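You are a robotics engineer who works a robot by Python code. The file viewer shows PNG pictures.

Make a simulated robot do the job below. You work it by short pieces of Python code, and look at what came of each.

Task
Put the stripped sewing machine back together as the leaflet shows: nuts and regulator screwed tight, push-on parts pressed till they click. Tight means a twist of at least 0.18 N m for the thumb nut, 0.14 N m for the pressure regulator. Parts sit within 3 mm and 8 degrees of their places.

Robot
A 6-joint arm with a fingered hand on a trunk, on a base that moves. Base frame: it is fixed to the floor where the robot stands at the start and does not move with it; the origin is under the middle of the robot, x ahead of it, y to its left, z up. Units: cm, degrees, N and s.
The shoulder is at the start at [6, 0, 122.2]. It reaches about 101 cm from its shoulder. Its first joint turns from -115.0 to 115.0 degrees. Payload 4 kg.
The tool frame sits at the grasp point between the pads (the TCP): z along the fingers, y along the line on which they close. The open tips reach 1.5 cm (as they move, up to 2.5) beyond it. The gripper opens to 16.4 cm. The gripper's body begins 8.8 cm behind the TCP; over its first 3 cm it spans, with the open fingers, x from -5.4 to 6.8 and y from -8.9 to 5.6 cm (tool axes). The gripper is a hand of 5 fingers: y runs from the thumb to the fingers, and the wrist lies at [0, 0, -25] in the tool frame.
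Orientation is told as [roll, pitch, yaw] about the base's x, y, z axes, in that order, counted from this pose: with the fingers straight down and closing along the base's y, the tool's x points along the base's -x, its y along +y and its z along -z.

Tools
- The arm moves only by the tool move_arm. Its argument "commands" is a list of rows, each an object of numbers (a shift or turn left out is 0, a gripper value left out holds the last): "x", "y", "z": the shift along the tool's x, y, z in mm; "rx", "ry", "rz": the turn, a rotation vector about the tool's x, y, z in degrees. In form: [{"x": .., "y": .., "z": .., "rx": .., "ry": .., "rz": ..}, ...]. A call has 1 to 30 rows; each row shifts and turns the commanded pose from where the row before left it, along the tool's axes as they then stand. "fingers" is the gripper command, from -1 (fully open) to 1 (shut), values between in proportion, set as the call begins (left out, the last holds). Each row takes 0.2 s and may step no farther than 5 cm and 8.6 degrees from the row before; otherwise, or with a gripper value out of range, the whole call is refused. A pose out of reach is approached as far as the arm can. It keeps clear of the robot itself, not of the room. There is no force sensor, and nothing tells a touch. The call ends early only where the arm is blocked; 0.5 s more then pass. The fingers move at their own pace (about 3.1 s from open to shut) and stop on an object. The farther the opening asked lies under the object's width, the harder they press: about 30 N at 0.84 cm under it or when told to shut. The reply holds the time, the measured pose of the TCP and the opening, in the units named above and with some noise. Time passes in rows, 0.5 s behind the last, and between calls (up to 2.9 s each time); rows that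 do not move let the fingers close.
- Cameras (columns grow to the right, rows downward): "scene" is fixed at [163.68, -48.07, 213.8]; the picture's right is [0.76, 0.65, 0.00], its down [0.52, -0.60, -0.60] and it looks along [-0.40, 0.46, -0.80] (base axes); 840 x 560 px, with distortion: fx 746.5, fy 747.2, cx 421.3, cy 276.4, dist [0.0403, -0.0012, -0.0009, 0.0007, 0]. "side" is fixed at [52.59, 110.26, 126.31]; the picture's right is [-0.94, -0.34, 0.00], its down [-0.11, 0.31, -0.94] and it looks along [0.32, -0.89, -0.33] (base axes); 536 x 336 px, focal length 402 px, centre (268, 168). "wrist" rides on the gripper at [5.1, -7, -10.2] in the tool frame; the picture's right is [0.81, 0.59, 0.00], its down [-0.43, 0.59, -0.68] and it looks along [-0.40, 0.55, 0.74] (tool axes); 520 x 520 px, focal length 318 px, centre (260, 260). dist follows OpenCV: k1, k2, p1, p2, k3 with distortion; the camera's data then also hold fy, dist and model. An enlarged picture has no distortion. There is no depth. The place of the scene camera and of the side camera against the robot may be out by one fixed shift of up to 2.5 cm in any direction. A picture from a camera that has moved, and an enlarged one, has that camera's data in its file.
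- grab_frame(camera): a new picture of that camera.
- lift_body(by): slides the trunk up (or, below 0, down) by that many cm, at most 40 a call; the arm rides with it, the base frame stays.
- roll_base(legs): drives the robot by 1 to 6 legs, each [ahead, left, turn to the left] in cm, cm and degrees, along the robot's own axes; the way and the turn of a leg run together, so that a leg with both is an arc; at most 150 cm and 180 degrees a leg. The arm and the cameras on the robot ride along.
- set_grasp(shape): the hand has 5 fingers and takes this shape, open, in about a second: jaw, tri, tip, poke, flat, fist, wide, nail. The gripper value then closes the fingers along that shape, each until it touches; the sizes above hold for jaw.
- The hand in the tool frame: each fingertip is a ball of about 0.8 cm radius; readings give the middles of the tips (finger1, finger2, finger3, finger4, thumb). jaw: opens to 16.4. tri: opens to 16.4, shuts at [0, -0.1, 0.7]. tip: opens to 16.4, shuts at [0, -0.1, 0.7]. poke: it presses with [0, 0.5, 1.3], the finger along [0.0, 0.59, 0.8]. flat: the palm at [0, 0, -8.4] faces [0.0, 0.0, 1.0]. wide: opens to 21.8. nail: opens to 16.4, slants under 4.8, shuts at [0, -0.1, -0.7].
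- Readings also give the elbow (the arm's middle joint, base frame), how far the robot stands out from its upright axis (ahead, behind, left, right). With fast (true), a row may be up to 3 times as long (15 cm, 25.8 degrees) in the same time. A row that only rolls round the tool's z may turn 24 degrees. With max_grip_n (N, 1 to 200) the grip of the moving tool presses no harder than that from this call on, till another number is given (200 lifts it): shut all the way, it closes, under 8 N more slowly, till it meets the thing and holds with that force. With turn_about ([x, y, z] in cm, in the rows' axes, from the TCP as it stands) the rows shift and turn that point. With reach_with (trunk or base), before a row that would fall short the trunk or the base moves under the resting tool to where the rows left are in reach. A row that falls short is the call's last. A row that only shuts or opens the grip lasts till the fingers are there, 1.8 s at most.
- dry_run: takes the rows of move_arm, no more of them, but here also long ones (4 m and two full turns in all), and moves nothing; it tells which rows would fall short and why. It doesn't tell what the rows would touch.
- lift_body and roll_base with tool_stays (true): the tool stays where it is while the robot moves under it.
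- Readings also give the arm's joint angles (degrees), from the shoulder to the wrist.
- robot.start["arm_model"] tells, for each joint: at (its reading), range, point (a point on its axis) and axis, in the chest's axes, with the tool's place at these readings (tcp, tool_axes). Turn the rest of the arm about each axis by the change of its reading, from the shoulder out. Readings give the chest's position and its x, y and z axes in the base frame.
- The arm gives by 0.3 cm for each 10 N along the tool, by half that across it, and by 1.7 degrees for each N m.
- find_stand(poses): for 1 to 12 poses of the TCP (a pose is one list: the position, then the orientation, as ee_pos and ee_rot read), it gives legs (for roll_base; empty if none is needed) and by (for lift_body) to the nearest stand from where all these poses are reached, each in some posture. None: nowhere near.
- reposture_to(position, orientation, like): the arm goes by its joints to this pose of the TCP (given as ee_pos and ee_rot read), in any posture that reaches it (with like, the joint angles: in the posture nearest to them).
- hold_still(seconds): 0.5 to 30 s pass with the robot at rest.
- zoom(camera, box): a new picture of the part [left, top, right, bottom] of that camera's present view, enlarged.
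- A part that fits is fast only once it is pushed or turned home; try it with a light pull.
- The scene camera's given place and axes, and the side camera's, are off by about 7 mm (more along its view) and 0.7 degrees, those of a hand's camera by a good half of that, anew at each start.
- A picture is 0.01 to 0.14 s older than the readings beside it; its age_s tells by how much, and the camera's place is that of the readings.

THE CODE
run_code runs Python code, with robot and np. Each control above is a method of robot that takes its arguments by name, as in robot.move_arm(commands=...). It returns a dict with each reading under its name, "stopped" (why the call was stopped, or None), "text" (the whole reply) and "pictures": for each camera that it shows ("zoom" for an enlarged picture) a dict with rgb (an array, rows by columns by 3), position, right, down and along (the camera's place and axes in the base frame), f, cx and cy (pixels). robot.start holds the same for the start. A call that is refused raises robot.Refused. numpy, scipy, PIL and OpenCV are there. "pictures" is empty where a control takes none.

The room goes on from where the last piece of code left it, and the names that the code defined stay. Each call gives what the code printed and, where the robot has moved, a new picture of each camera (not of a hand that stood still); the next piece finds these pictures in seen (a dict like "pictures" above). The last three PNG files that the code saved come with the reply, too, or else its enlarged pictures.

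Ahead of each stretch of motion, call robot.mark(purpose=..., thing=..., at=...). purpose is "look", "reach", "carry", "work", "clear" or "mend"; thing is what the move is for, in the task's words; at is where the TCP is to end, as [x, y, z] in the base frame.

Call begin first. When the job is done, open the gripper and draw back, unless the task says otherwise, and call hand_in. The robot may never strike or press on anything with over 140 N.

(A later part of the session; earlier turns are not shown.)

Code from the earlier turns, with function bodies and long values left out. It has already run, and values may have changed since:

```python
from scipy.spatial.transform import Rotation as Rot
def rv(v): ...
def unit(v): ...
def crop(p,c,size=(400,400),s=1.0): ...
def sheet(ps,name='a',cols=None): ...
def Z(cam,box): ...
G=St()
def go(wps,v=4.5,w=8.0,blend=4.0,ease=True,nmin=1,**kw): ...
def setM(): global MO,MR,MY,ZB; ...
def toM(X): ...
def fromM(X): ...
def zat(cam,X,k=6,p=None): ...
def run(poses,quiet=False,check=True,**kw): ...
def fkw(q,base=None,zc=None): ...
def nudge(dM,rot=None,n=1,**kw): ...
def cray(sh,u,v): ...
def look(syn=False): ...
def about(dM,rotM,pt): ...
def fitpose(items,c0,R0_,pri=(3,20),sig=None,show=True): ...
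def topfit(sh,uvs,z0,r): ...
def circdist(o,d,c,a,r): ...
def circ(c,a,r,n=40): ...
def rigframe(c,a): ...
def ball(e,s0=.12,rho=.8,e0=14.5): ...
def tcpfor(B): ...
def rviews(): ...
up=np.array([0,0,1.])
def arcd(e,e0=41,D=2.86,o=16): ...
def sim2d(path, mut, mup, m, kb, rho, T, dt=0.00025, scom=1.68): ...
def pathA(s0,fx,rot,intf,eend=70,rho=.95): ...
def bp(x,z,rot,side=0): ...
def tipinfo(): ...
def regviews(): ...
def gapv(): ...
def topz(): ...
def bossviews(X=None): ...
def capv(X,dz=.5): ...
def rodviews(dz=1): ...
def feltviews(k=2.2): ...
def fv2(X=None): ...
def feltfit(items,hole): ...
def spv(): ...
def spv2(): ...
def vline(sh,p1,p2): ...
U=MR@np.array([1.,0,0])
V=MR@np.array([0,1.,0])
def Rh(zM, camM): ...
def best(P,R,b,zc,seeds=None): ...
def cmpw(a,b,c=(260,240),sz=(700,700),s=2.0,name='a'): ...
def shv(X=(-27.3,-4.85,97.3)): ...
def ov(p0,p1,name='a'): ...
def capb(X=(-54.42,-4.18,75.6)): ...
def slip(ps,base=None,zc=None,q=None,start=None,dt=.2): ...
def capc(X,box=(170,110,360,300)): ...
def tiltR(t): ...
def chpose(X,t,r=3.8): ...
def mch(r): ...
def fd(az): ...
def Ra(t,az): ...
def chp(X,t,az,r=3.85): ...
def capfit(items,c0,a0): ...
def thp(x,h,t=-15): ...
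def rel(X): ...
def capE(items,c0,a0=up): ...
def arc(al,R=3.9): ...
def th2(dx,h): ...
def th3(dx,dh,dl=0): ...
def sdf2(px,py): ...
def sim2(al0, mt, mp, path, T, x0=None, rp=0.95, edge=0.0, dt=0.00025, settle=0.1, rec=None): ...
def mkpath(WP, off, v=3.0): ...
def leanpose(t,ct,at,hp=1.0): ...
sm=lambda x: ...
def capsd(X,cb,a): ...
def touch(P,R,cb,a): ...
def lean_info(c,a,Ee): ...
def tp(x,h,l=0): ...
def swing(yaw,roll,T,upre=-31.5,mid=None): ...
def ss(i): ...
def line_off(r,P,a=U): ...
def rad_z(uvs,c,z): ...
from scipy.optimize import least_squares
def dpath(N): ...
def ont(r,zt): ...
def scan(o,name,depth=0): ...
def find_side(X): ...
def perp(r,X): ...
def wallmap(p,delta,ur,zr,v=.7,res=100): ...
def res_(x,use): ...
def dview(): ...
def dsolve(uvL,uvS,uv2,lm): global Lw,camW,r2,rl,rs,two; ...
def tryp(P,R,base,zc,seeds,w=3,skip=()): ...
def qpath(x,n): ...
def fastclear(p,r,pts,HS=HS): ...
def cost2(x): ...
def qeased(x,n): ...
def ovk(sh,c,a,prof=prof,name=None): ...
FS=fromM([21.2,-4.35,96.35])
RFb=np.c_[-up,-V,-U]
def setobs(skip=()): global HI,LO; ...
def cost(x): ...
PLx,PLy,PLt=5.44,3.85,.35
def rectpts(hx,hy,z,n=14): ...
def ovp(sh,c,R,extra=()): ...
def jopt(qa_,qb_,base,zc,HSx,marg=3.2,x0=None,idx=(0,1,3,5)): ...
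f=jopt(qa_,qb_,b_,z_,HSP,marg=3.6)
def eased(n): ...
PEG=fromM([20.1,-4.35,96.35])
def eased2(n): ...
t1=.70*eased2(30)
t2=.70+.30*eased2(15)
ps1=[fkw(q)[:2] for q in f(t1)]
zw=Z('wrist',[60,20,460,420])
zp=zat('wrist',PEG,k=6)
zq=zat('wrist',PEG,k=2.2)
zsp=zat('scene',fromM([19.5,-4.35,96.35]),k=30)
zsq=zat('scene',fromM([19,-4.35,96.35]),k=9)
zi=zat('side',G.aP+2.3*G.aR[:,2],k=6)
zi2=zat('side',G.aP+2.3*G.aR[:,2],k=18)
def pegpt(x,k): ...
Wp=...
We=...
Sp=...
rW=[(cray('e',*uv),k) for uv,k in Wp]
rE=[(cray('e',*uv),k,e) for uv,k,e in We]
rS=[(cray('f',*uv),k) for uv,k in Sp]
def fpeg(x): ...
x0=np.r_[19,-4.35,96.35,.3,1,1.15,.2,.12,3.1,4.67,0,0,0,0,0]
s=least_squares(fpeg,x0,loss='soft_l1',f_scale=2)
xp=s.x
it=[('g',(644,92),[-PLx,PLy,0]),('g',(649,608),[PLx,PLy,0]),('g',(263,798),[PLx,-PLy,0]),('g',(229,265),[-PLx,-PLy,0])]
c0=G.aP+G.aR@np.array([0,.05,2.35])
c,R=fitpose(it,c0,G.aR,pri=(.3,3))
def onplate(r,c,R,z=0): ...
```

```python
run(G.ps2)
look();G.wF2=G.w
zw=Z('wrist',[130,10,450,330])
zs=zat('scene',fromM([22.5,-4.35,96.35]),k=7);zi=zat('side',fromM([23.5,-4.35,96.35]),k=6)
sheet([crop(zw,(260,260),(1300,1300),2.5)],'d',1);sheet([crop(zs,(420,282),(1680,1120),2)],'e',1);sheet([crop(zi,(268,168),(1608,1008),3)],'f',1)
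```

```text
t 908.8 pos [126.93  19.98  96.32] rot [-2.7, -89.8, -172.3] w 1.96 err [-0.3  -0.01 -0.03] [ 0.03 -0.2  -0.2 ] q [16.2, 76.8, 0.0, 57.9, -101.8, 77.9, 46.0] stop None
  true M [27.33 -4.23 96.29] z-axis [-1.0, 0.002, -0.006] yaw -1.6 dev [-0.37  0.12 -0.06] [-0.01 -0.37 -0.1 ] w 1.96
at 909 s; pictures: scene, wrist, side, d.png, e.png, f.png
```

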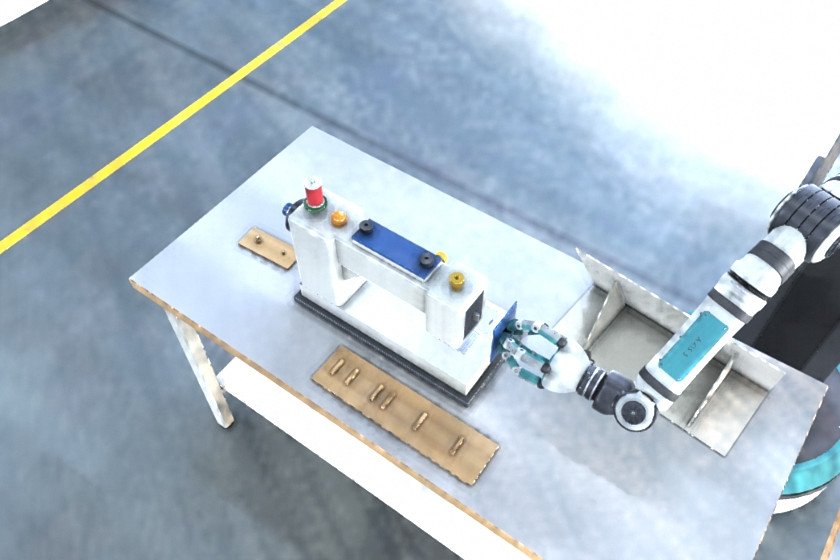

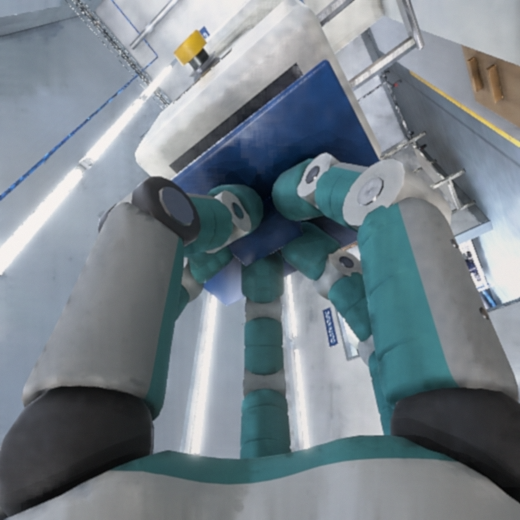

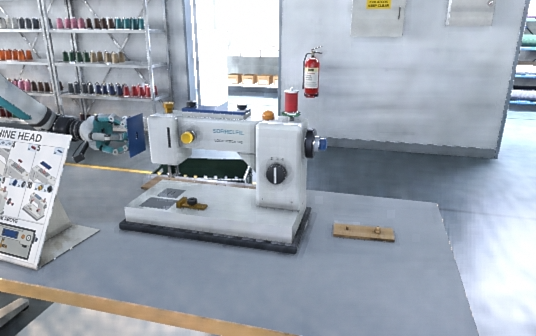

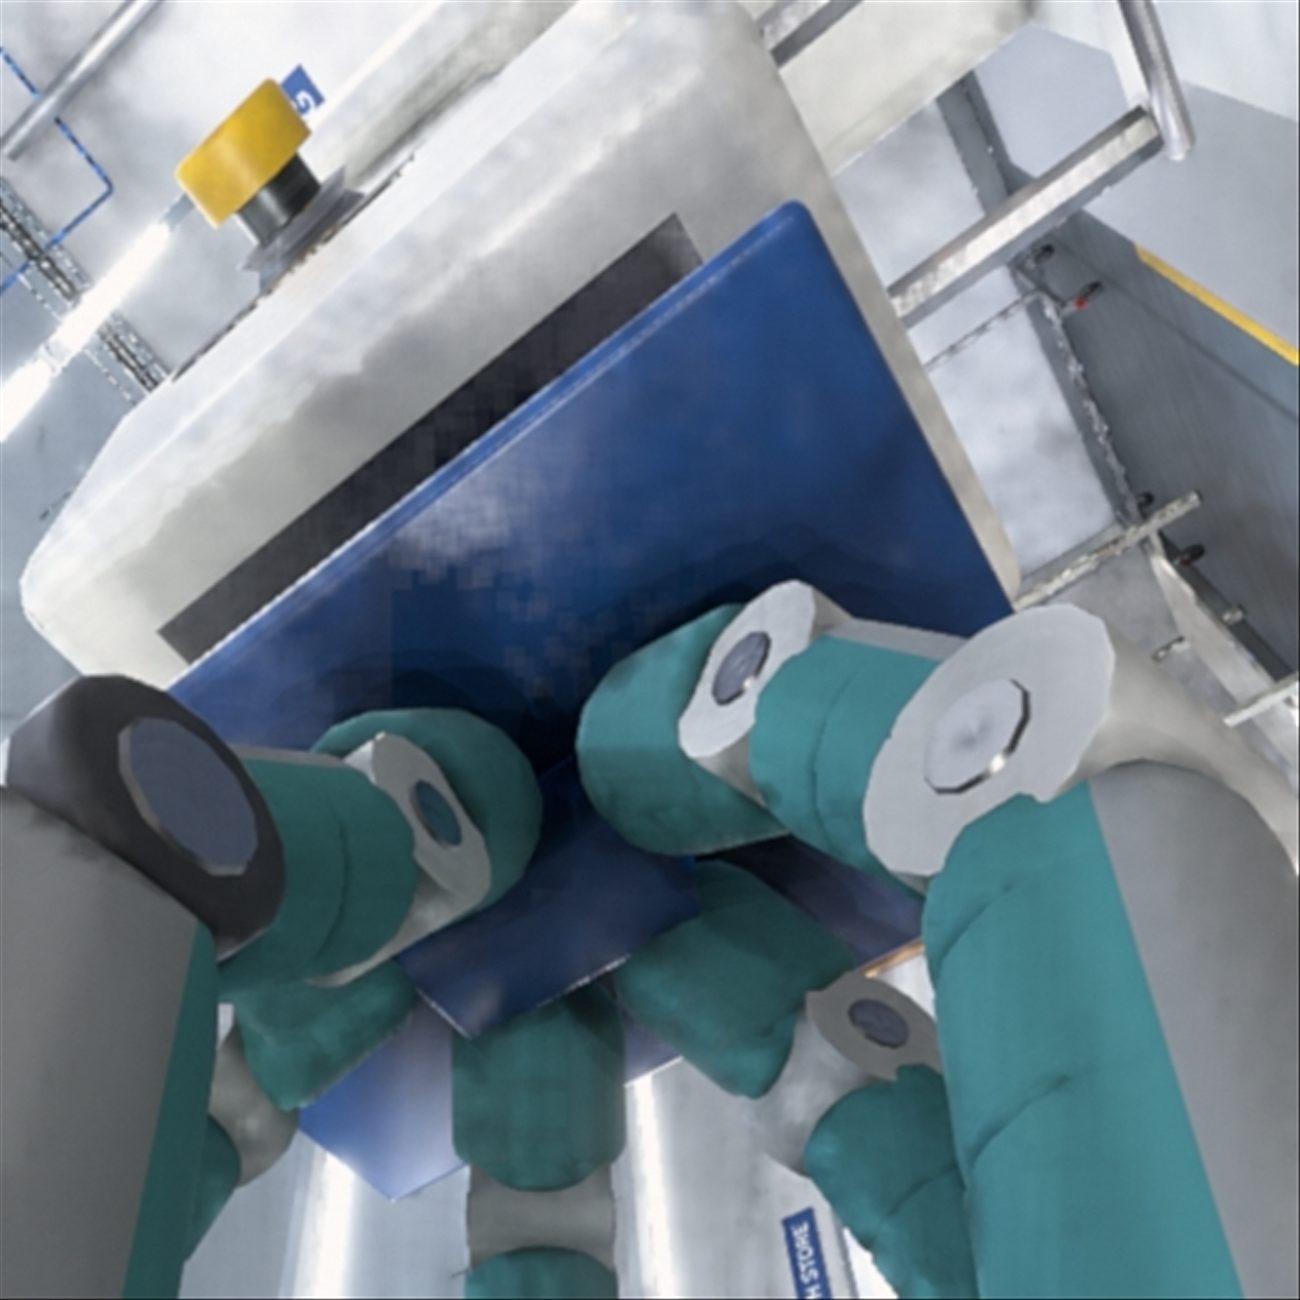

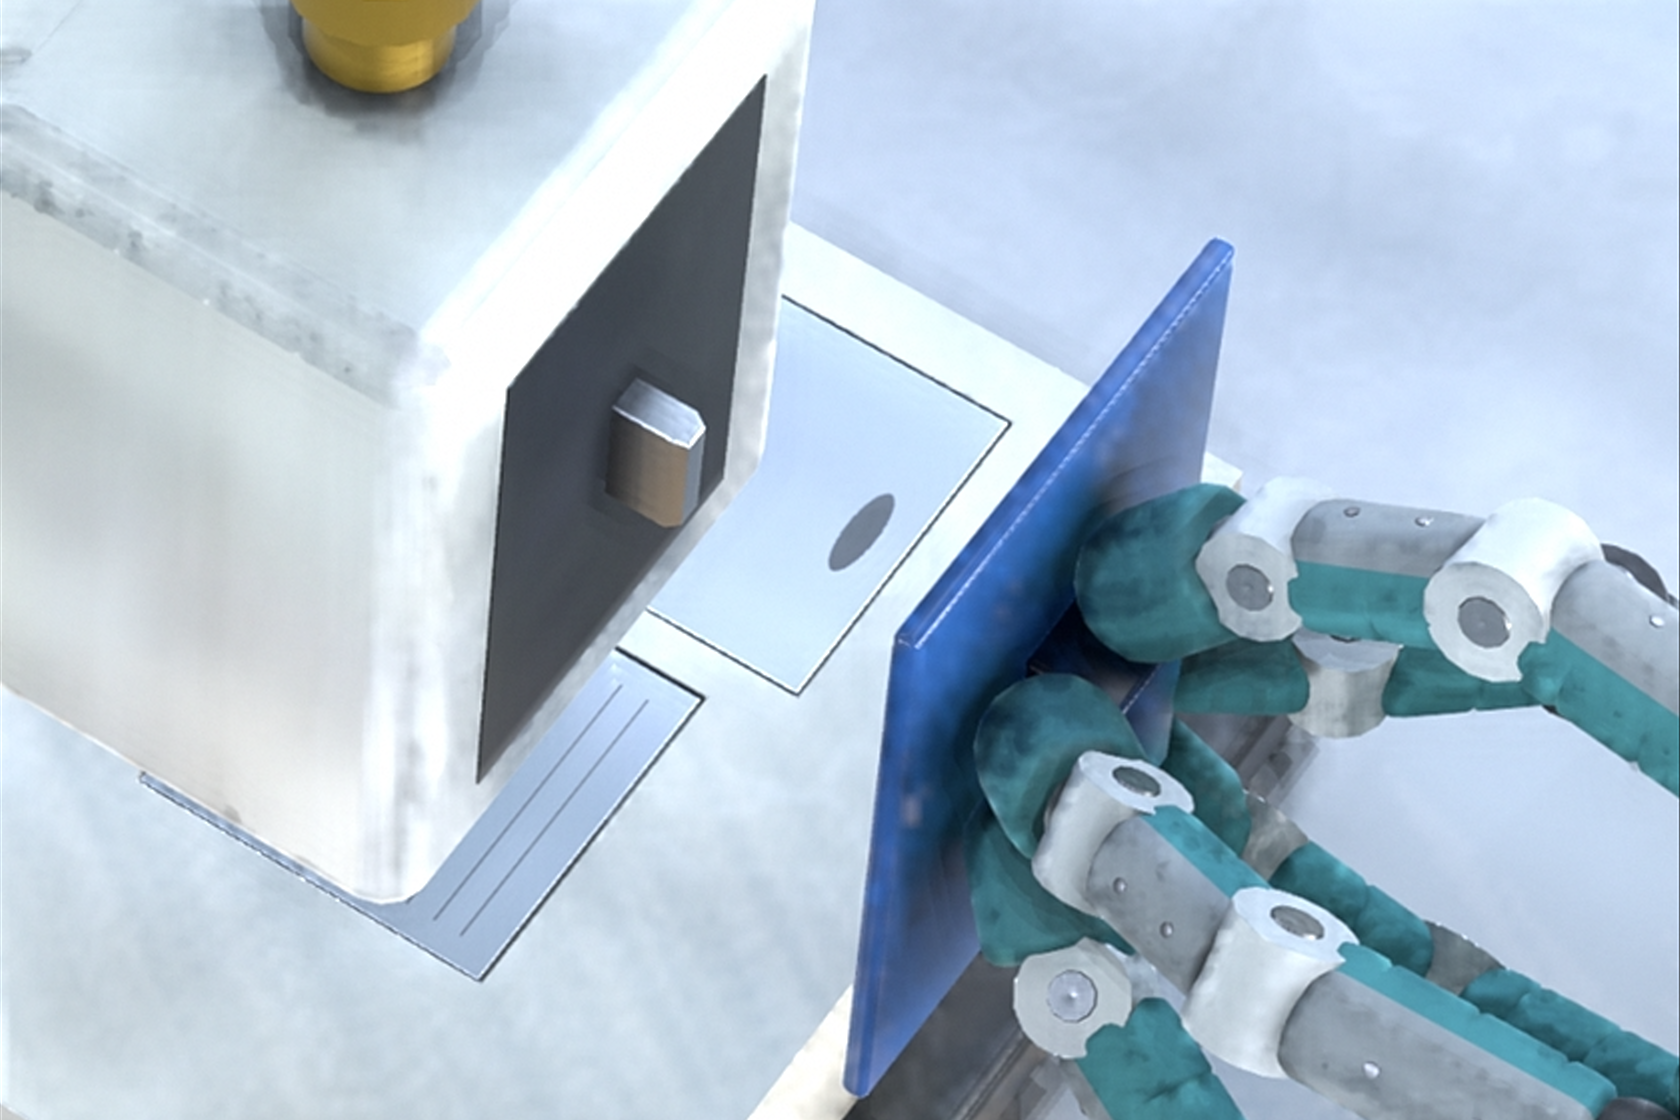

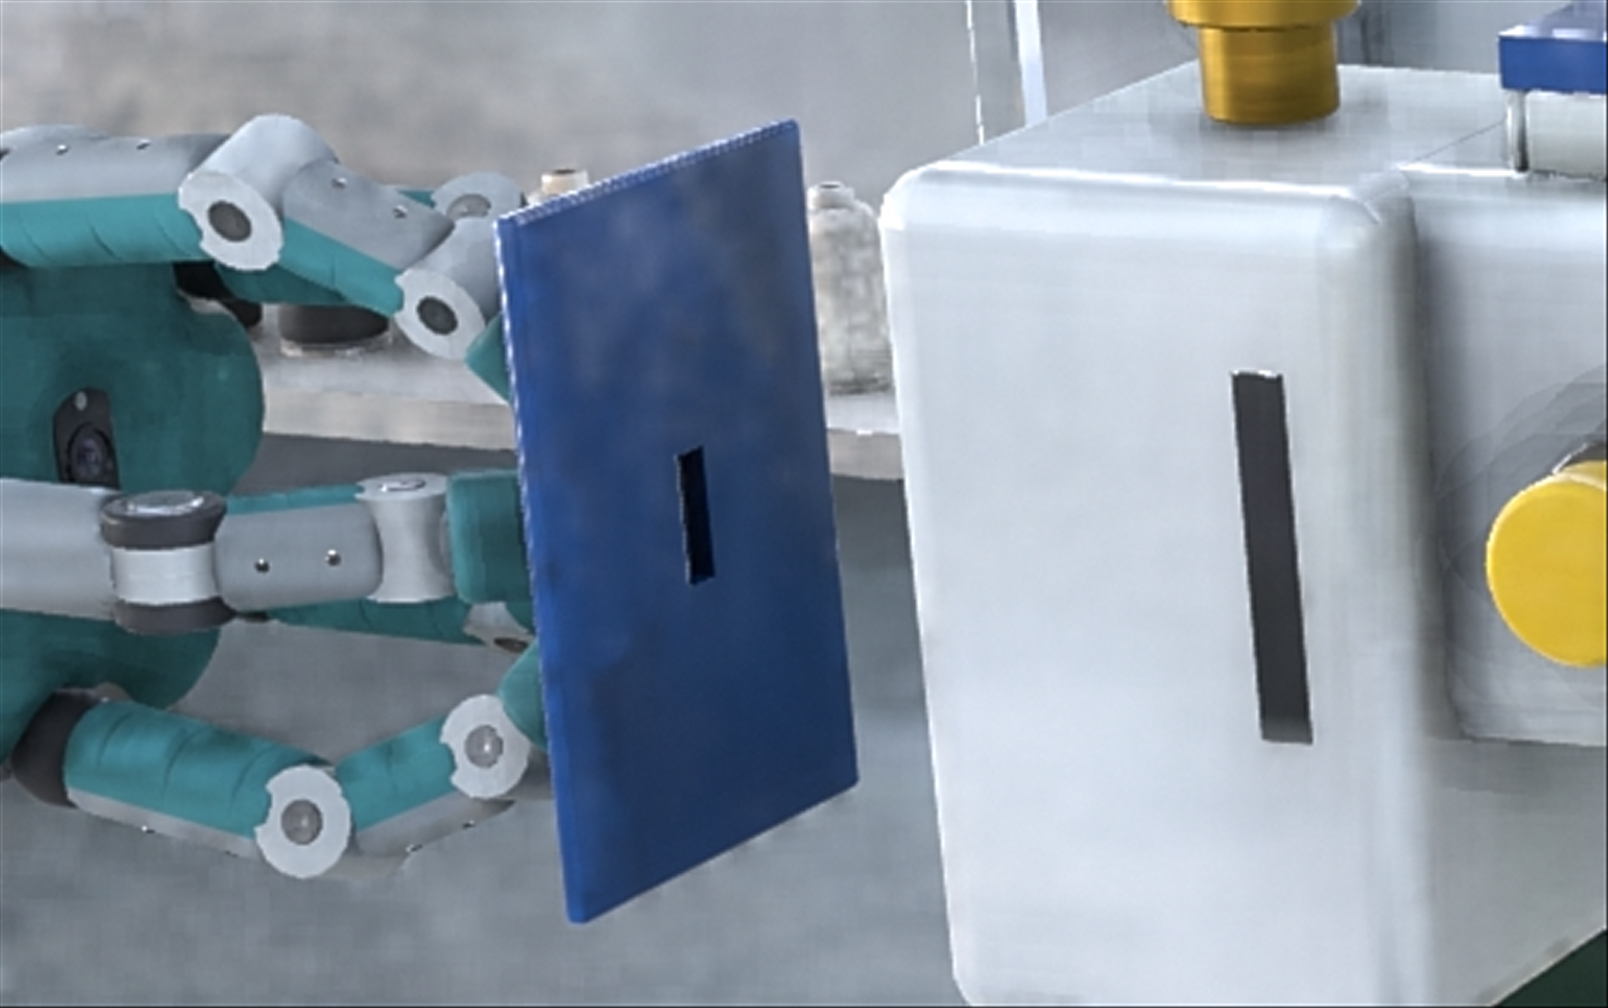

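```python
from scipy.optimize import minimize_scalar
def raybox(o,d,c,R,hx,hy,th,rr=.07):
    ol=(o-c)@R+np.array([0,0,th/2]);dl=d@R;h=np.array([hx,hy,th/2])-rr
    def sdf(t):
        q=np.abs(ol+t*dl)-h;return np.linalg.norm(np.maximum(q,0))+min(q.max(),0)-rr
    t0=-(ol@dl);a,b=t0-9,t0+9;g=.6180339887
    x1,x2=b-g*(b-a),a+g*(b-a);f1,f2=sdf(x1),sdf(x2)
    for _ in range(42):
        if f1<f2: b,x2,f2=x2,x1,f1;x1=b-g*(b-a);f1=sdf(x1)
        else: a,x1,f1=x1,x2,f2;x2=a+g*(b-a);f2=sdf(x2)
    return min(f1,f2)
def fitplate(Wsil,Wpatch,Ssil,Dsil,Dslot,c0,R0_,dims0=(5.47,3.87,.35),sd=.05,Wedge=()):
    rW=[cray(*a) for a in Wsil];rP=[(cray(*a),k) for a,k in Wpatch];rS=[cray(*a) for a in Ssil];rD=[cray(*a) for a in Dsil];rL=[(cray(*a),k) for a,k in Dslot];rE=[(cray(*a),k,e) for a,k,e in Wedge]
    cw=np.array(G.w['position'])
    def F(x):
        c=x[:3];R=rv(x[3:6])@R0_;dm=x[6:9];ow=MR@x[9:12];Rw=rv(x[12:15]);od=MR@x[15:18]
        r=[raybox(o+ow,Rw@d,c,R,*dm)/.015 for o,d in rW]+[raybox(o,d,c,R,*dm)/.02 for o,d in rS]+[raybox(o+od,d,c,R,*dm)/.025 for o,d in rD]
        r=np.r_[r,np.ravel([np.cross(pegpt(G.xpeg,k)-o-ow,Rw@d)/.02 for (o,d),k in rP]),[(pegpt(G.xpeg,k)-o-ow)@unit(np.cross(Rw@d,e))/.02 for (o,d),k,e in rE],np.ravel([np.cross(c+R@np.array(k)-o-od,d)/.03 for (o,d),k in rL])]
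        return np.r_[r,(dm-dims0)/sd,x[9:12]/.25,x[12:15]/.25,x[15:18]/.2,(c-c0)/1.,x[3:6]/5]
    s=least_squares(F,np.r_[c0,0,0,0,dims0,np.zeros(9)],loss='soft_l1',f_scale=2,diff_step=None,x_scale=1.,jac='3-point' if False else '2-point',max_nfev=25)
    x=s.x;c=x[:3];R=rv(x[3:6])@R0_
    cov=np.linalg.inv(s.jac.T@s.jac);sg=np.sqrt(np.diag(MR.T@cov[:3,:3]@MR))
    print('plate M',toM(c),'+-',sg.round(3),'minus peg',(toM(c)-G.xpeg[:3]).round(2),'rot vs target (M)',(np.degrees(Rot.from_matrix(R@RFb.T).as_rotvec())@MR).round(2),'dims',x[6:9].round(3))
    print('  wrist off',x[9:12].round(2),x[12:15].round(2),'side off',x[15:18].round(2),'maxres',np.abs(s.fun).max().round(1),'in tool',((c-MR@x[9:12]-G.aP)@G.aR).round(2),np.degrees(Rot.from_matrix(G.aR.T@R).as_rotvec()).round(1))
    return c,R,x,s
Ws=[('d',*p) for p in [(172,688),(400,503),(700,266),(780,205),(810,215),(900,390),(1013,610),(300,1123),(385,1193),(400,1197),(465,1165),(628,1085),(682,1057)]]
Wpa=[(('d',675,213),('p',1,-1)),(('d',158,631),('p',1,1))]
Ss=[('e',*p) for p in [(897,632),(1050,440),(1212,239),(1234,255),(1203,480),(868,1092),(978,952),(894,650),(870,860),(844,1080)]]
Ds=[('f',*p) for p in [(505,213),(650,163),(790,119),(799,130),(828,450),(858,775),(850,787),(720,852),(585,921),(497,230),(530,550),(567,912)]]
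Dl=[(('f',678,454),[-1.05,-.35,0]),(('f',702,447),[-1.05,.35,0]),(('f',714,576),[1.05,.35,0]),(('f',690,584),[1.05,-.35,0])]
c0=G.aP+G.aR@np.array([0,.05,2.4])
c,R,x,s=fitplate(Ws,Wpa,Ss,Ds,Dl,c0,G.aR);print(s.fun[:35].round(1))
G.pl=(c,R,x)
```

```text
plate M [25.32 -4.19 96.01] +- [0.02 0.02 0.03] minus peg [ 6.31  0.14 -0.29] rot vs target (M) [ 0.42 -0.53 -0.61] dims [5.46 3.85 0.36]
  wrist off [ 0.09 -0.09 -0.18] [-0.04  0.06  0.06] side off [-0.    0.02 -0.07] maxres 2.6 in tool [ 0.08 -0.13  2.1 ] [ 0.5  0.2 -0.4]
[-1.8  0.8  0.8 -0.1  0.3 -0.  -0.6 -2.6  1.2 -0.9 -0.4  1.2  0.5  0.1  0.3 -0.3 -0.2  1.6 -0.5  0.2 -0.4 -0.1  0.8  0.6  0.6  0.2 -0.7 -0.6 -0.2 -0.1 -0.4
  0.3 -0.7 -0.4  0.1]
at 909 s; pictures: none, as the robot has not moved
```

```python
Pn,Rn=about([-4.5,-.14,.29],[-.42,.53,.61],G.P+G.R@np.array([0,0,2.1]))
go([(Pn,Rn)],v=1.0)
look()
zw=Z('wrist',[130,10,450,330])
zs=zat('scene',fromM([20.5,-4.35,96.35]),k=7);zi=zat('side',fromM([21,-4.35,96.35]),k=6)
sheet([crop(zw,(260,260),(1300,1300),2.5)],'d',1);sheet([crop(zs,(420,282),(1680,1120),2)],'e',1);sheet([crop(zi,(268,168),(1608,1008),3)],'f',1)
```

```text
t 910.5 pos [122.41  19.5   96.33] rot [136.8, -89.5, 49.4] w 1.96 err [-0.35  0.03 -0.29] [ 0.09 -0.16  0.39] q [19.9, 79.5, 0.0, 52.7, -105.0, 74.6, 44.8] stop None
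  true M [22.7  -4.41 96.27] z-axis [-1.0, -0.013, 0.006] yaw -124.4 dev [-0.5   0.06 -0.35] [-0.07 -0.19  0.11] w 1.96
at 910 s; pictures: scene, wrist, side, d.png, e.png, f.png
```

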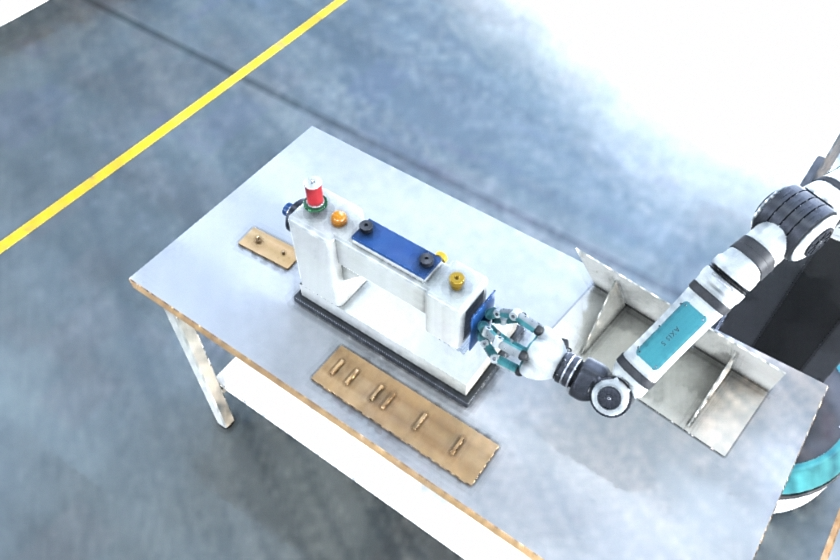

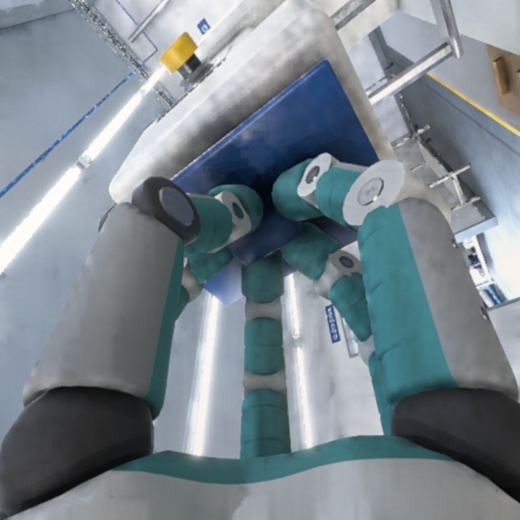

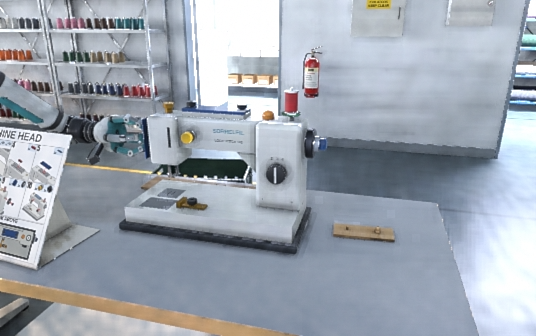

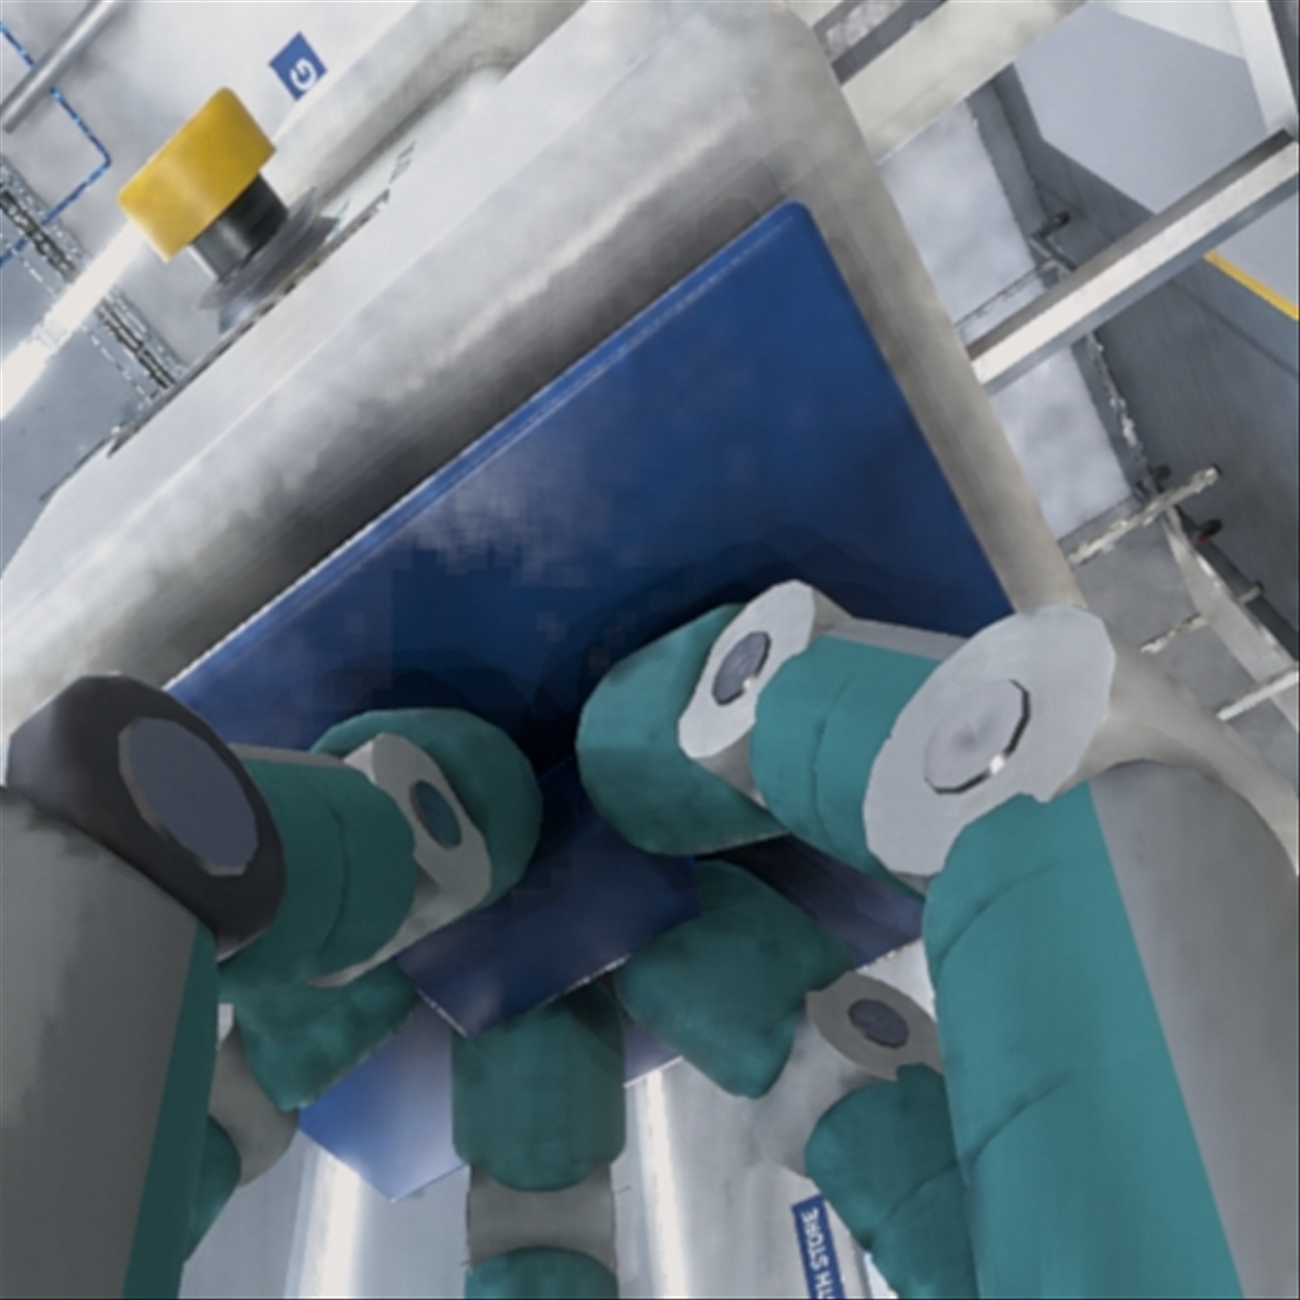

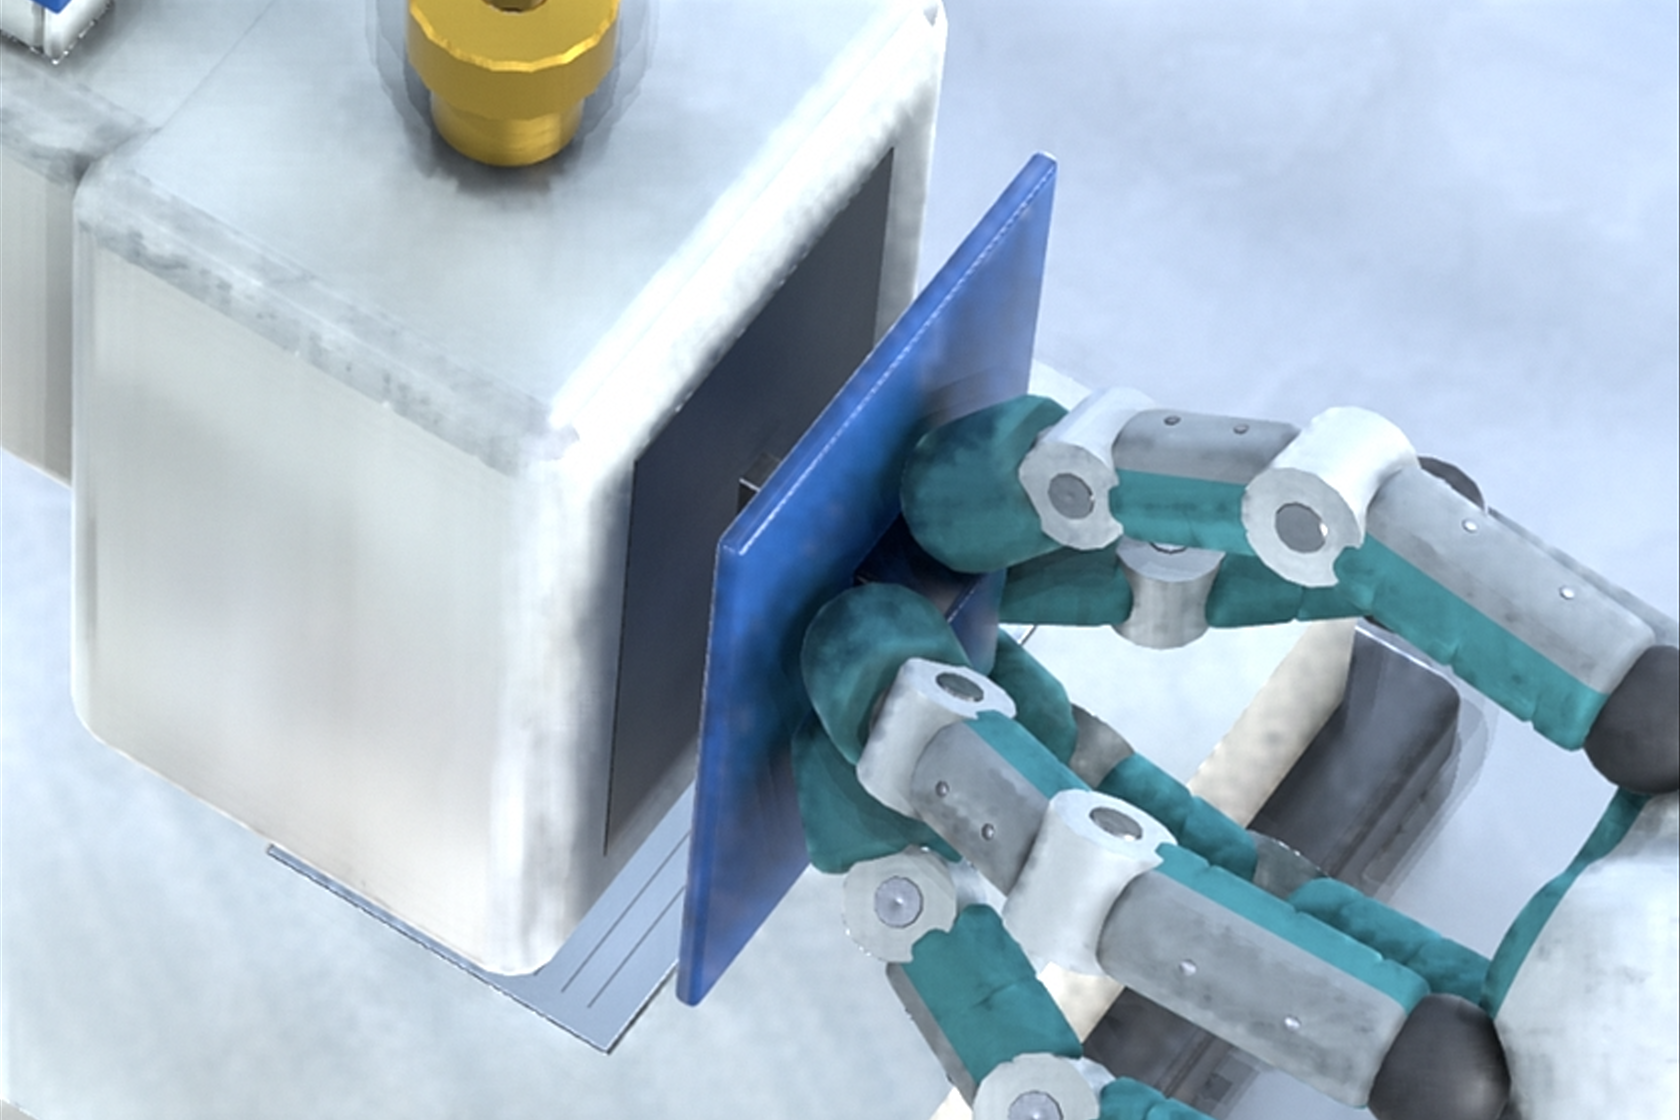

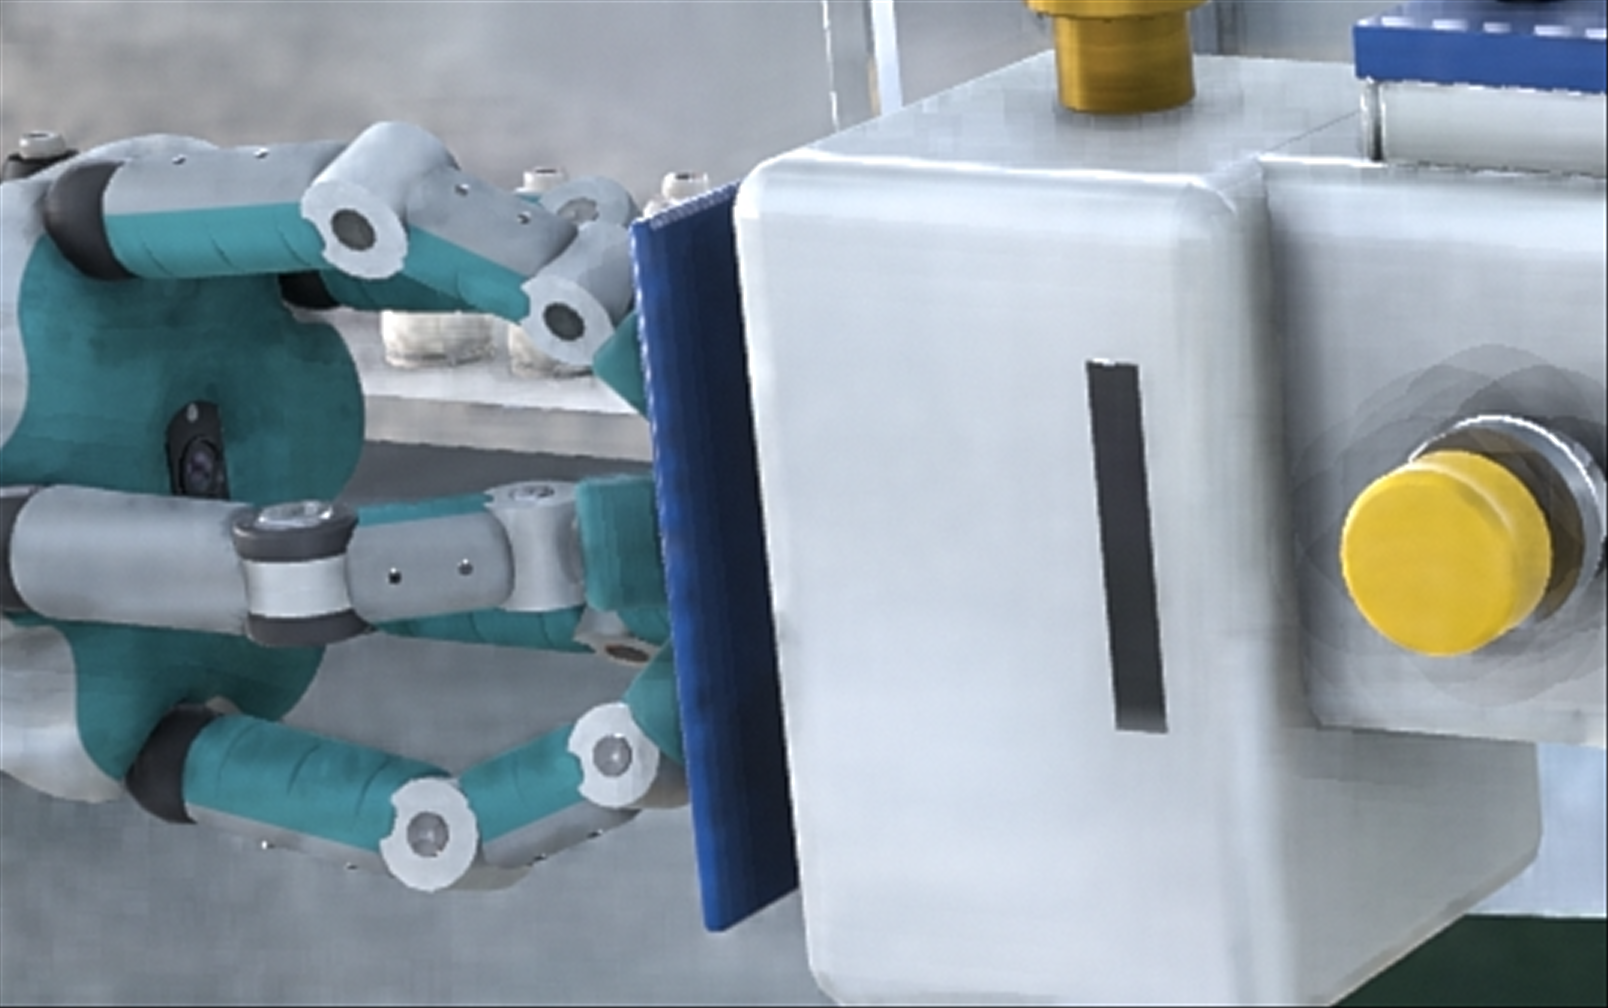

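```python
def fitplate2(Ss,Ds,c0,R0_,pr=1.):
    rS=[cray(*a) for a in Ss];rD=[cray(*a) for a in Ds];dm=G.pl[2][6:9];od=MR@G.pl[2][15:18]
    def F(x):
        c=x[:3];R=rv(x[3:6])@R0_
        return np.r_[[raybox(o,d,c,R,*dm)/.02 for o,d in rS],[raybox(o+od,d,c,R,*dm)/.025 for o,d in rD],(c-c0)/1.,x[3:6]/pr]
    s=least_squares(F,np.r_[c0,0,0,0],loss='soft_l1',f_scale=2,max_nfev=25);c=s.x[:3];R=rv(s.x[3:6])@R0_
    cov=np.linalg.inv(s.jac.T@s.jac);sg=np.sqrt(np.diag(MR.T@cov[:3,:3]@MR))
    print('plate M',toM(c),'+-',sg.round(3),'minus peg',(toM(c)-G.xpeg[:3]).round(2),'rot',(np.degrees(Rot.from_matrix(R@RFb.T).as_rotvec())@MR).round(2),'maxres',np.abs(s.fun).max().round(1))
    return c,R
Ss=[('e',*p) for p in [(720,541),(880,340),(1037,153),(1057,168),(1028,392),(701,1001),(810,866),(717,560),(698,770),(677,990)]]
Ds=[('f',*p) for p in [(640,219),(690,198),(735,181),(725,930),(795,888),(632,235),(668,600),(703,920)]]
c0=G.aP+G.aR@np.array([.08,-.13,2.1])+MR@G.pl[2][9:12];print('by kinematics',toM(c0)-G.xpeg[:3])
c,R=fitplate2(Ss,Ds,c0,RFb)
```

```text
by kinematics [ 1.68 -0.07 -0.28]
plate M [20.7  -4.35 96.08] +- [0.01 0.02 0.01] minus peg [ 1.7  -0.02 -0.22] rot [-0.15  0.01 -0.11] maxres 1.1
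at 910 s; pictures: none, as the robot has not moved
```

```python
nudge([-.3,.02,.23],n=2)
look()
zs=zat('scene',fromM([20.5,-4.35,96.35]),k=7);zi=zat('side',fromM([21,-4.35,96.35]),k=6)
sheet([crop(zs,(420,282),(1680,1120),2)],'e',1);sheet([crop(zi,(268,168),(1608,1008),3)],'f',1)
```

```text
true M [22.46 -4.46 96.49] z-axis [-1.0, -0.013, 0.005] yaw -134.5 dev [-0.44 -0.02 -0.36] [ 0.13 -0.24  0.16] w 1.96
at 911 s; pictures: scene, wrist, side, e.png, f.png
```

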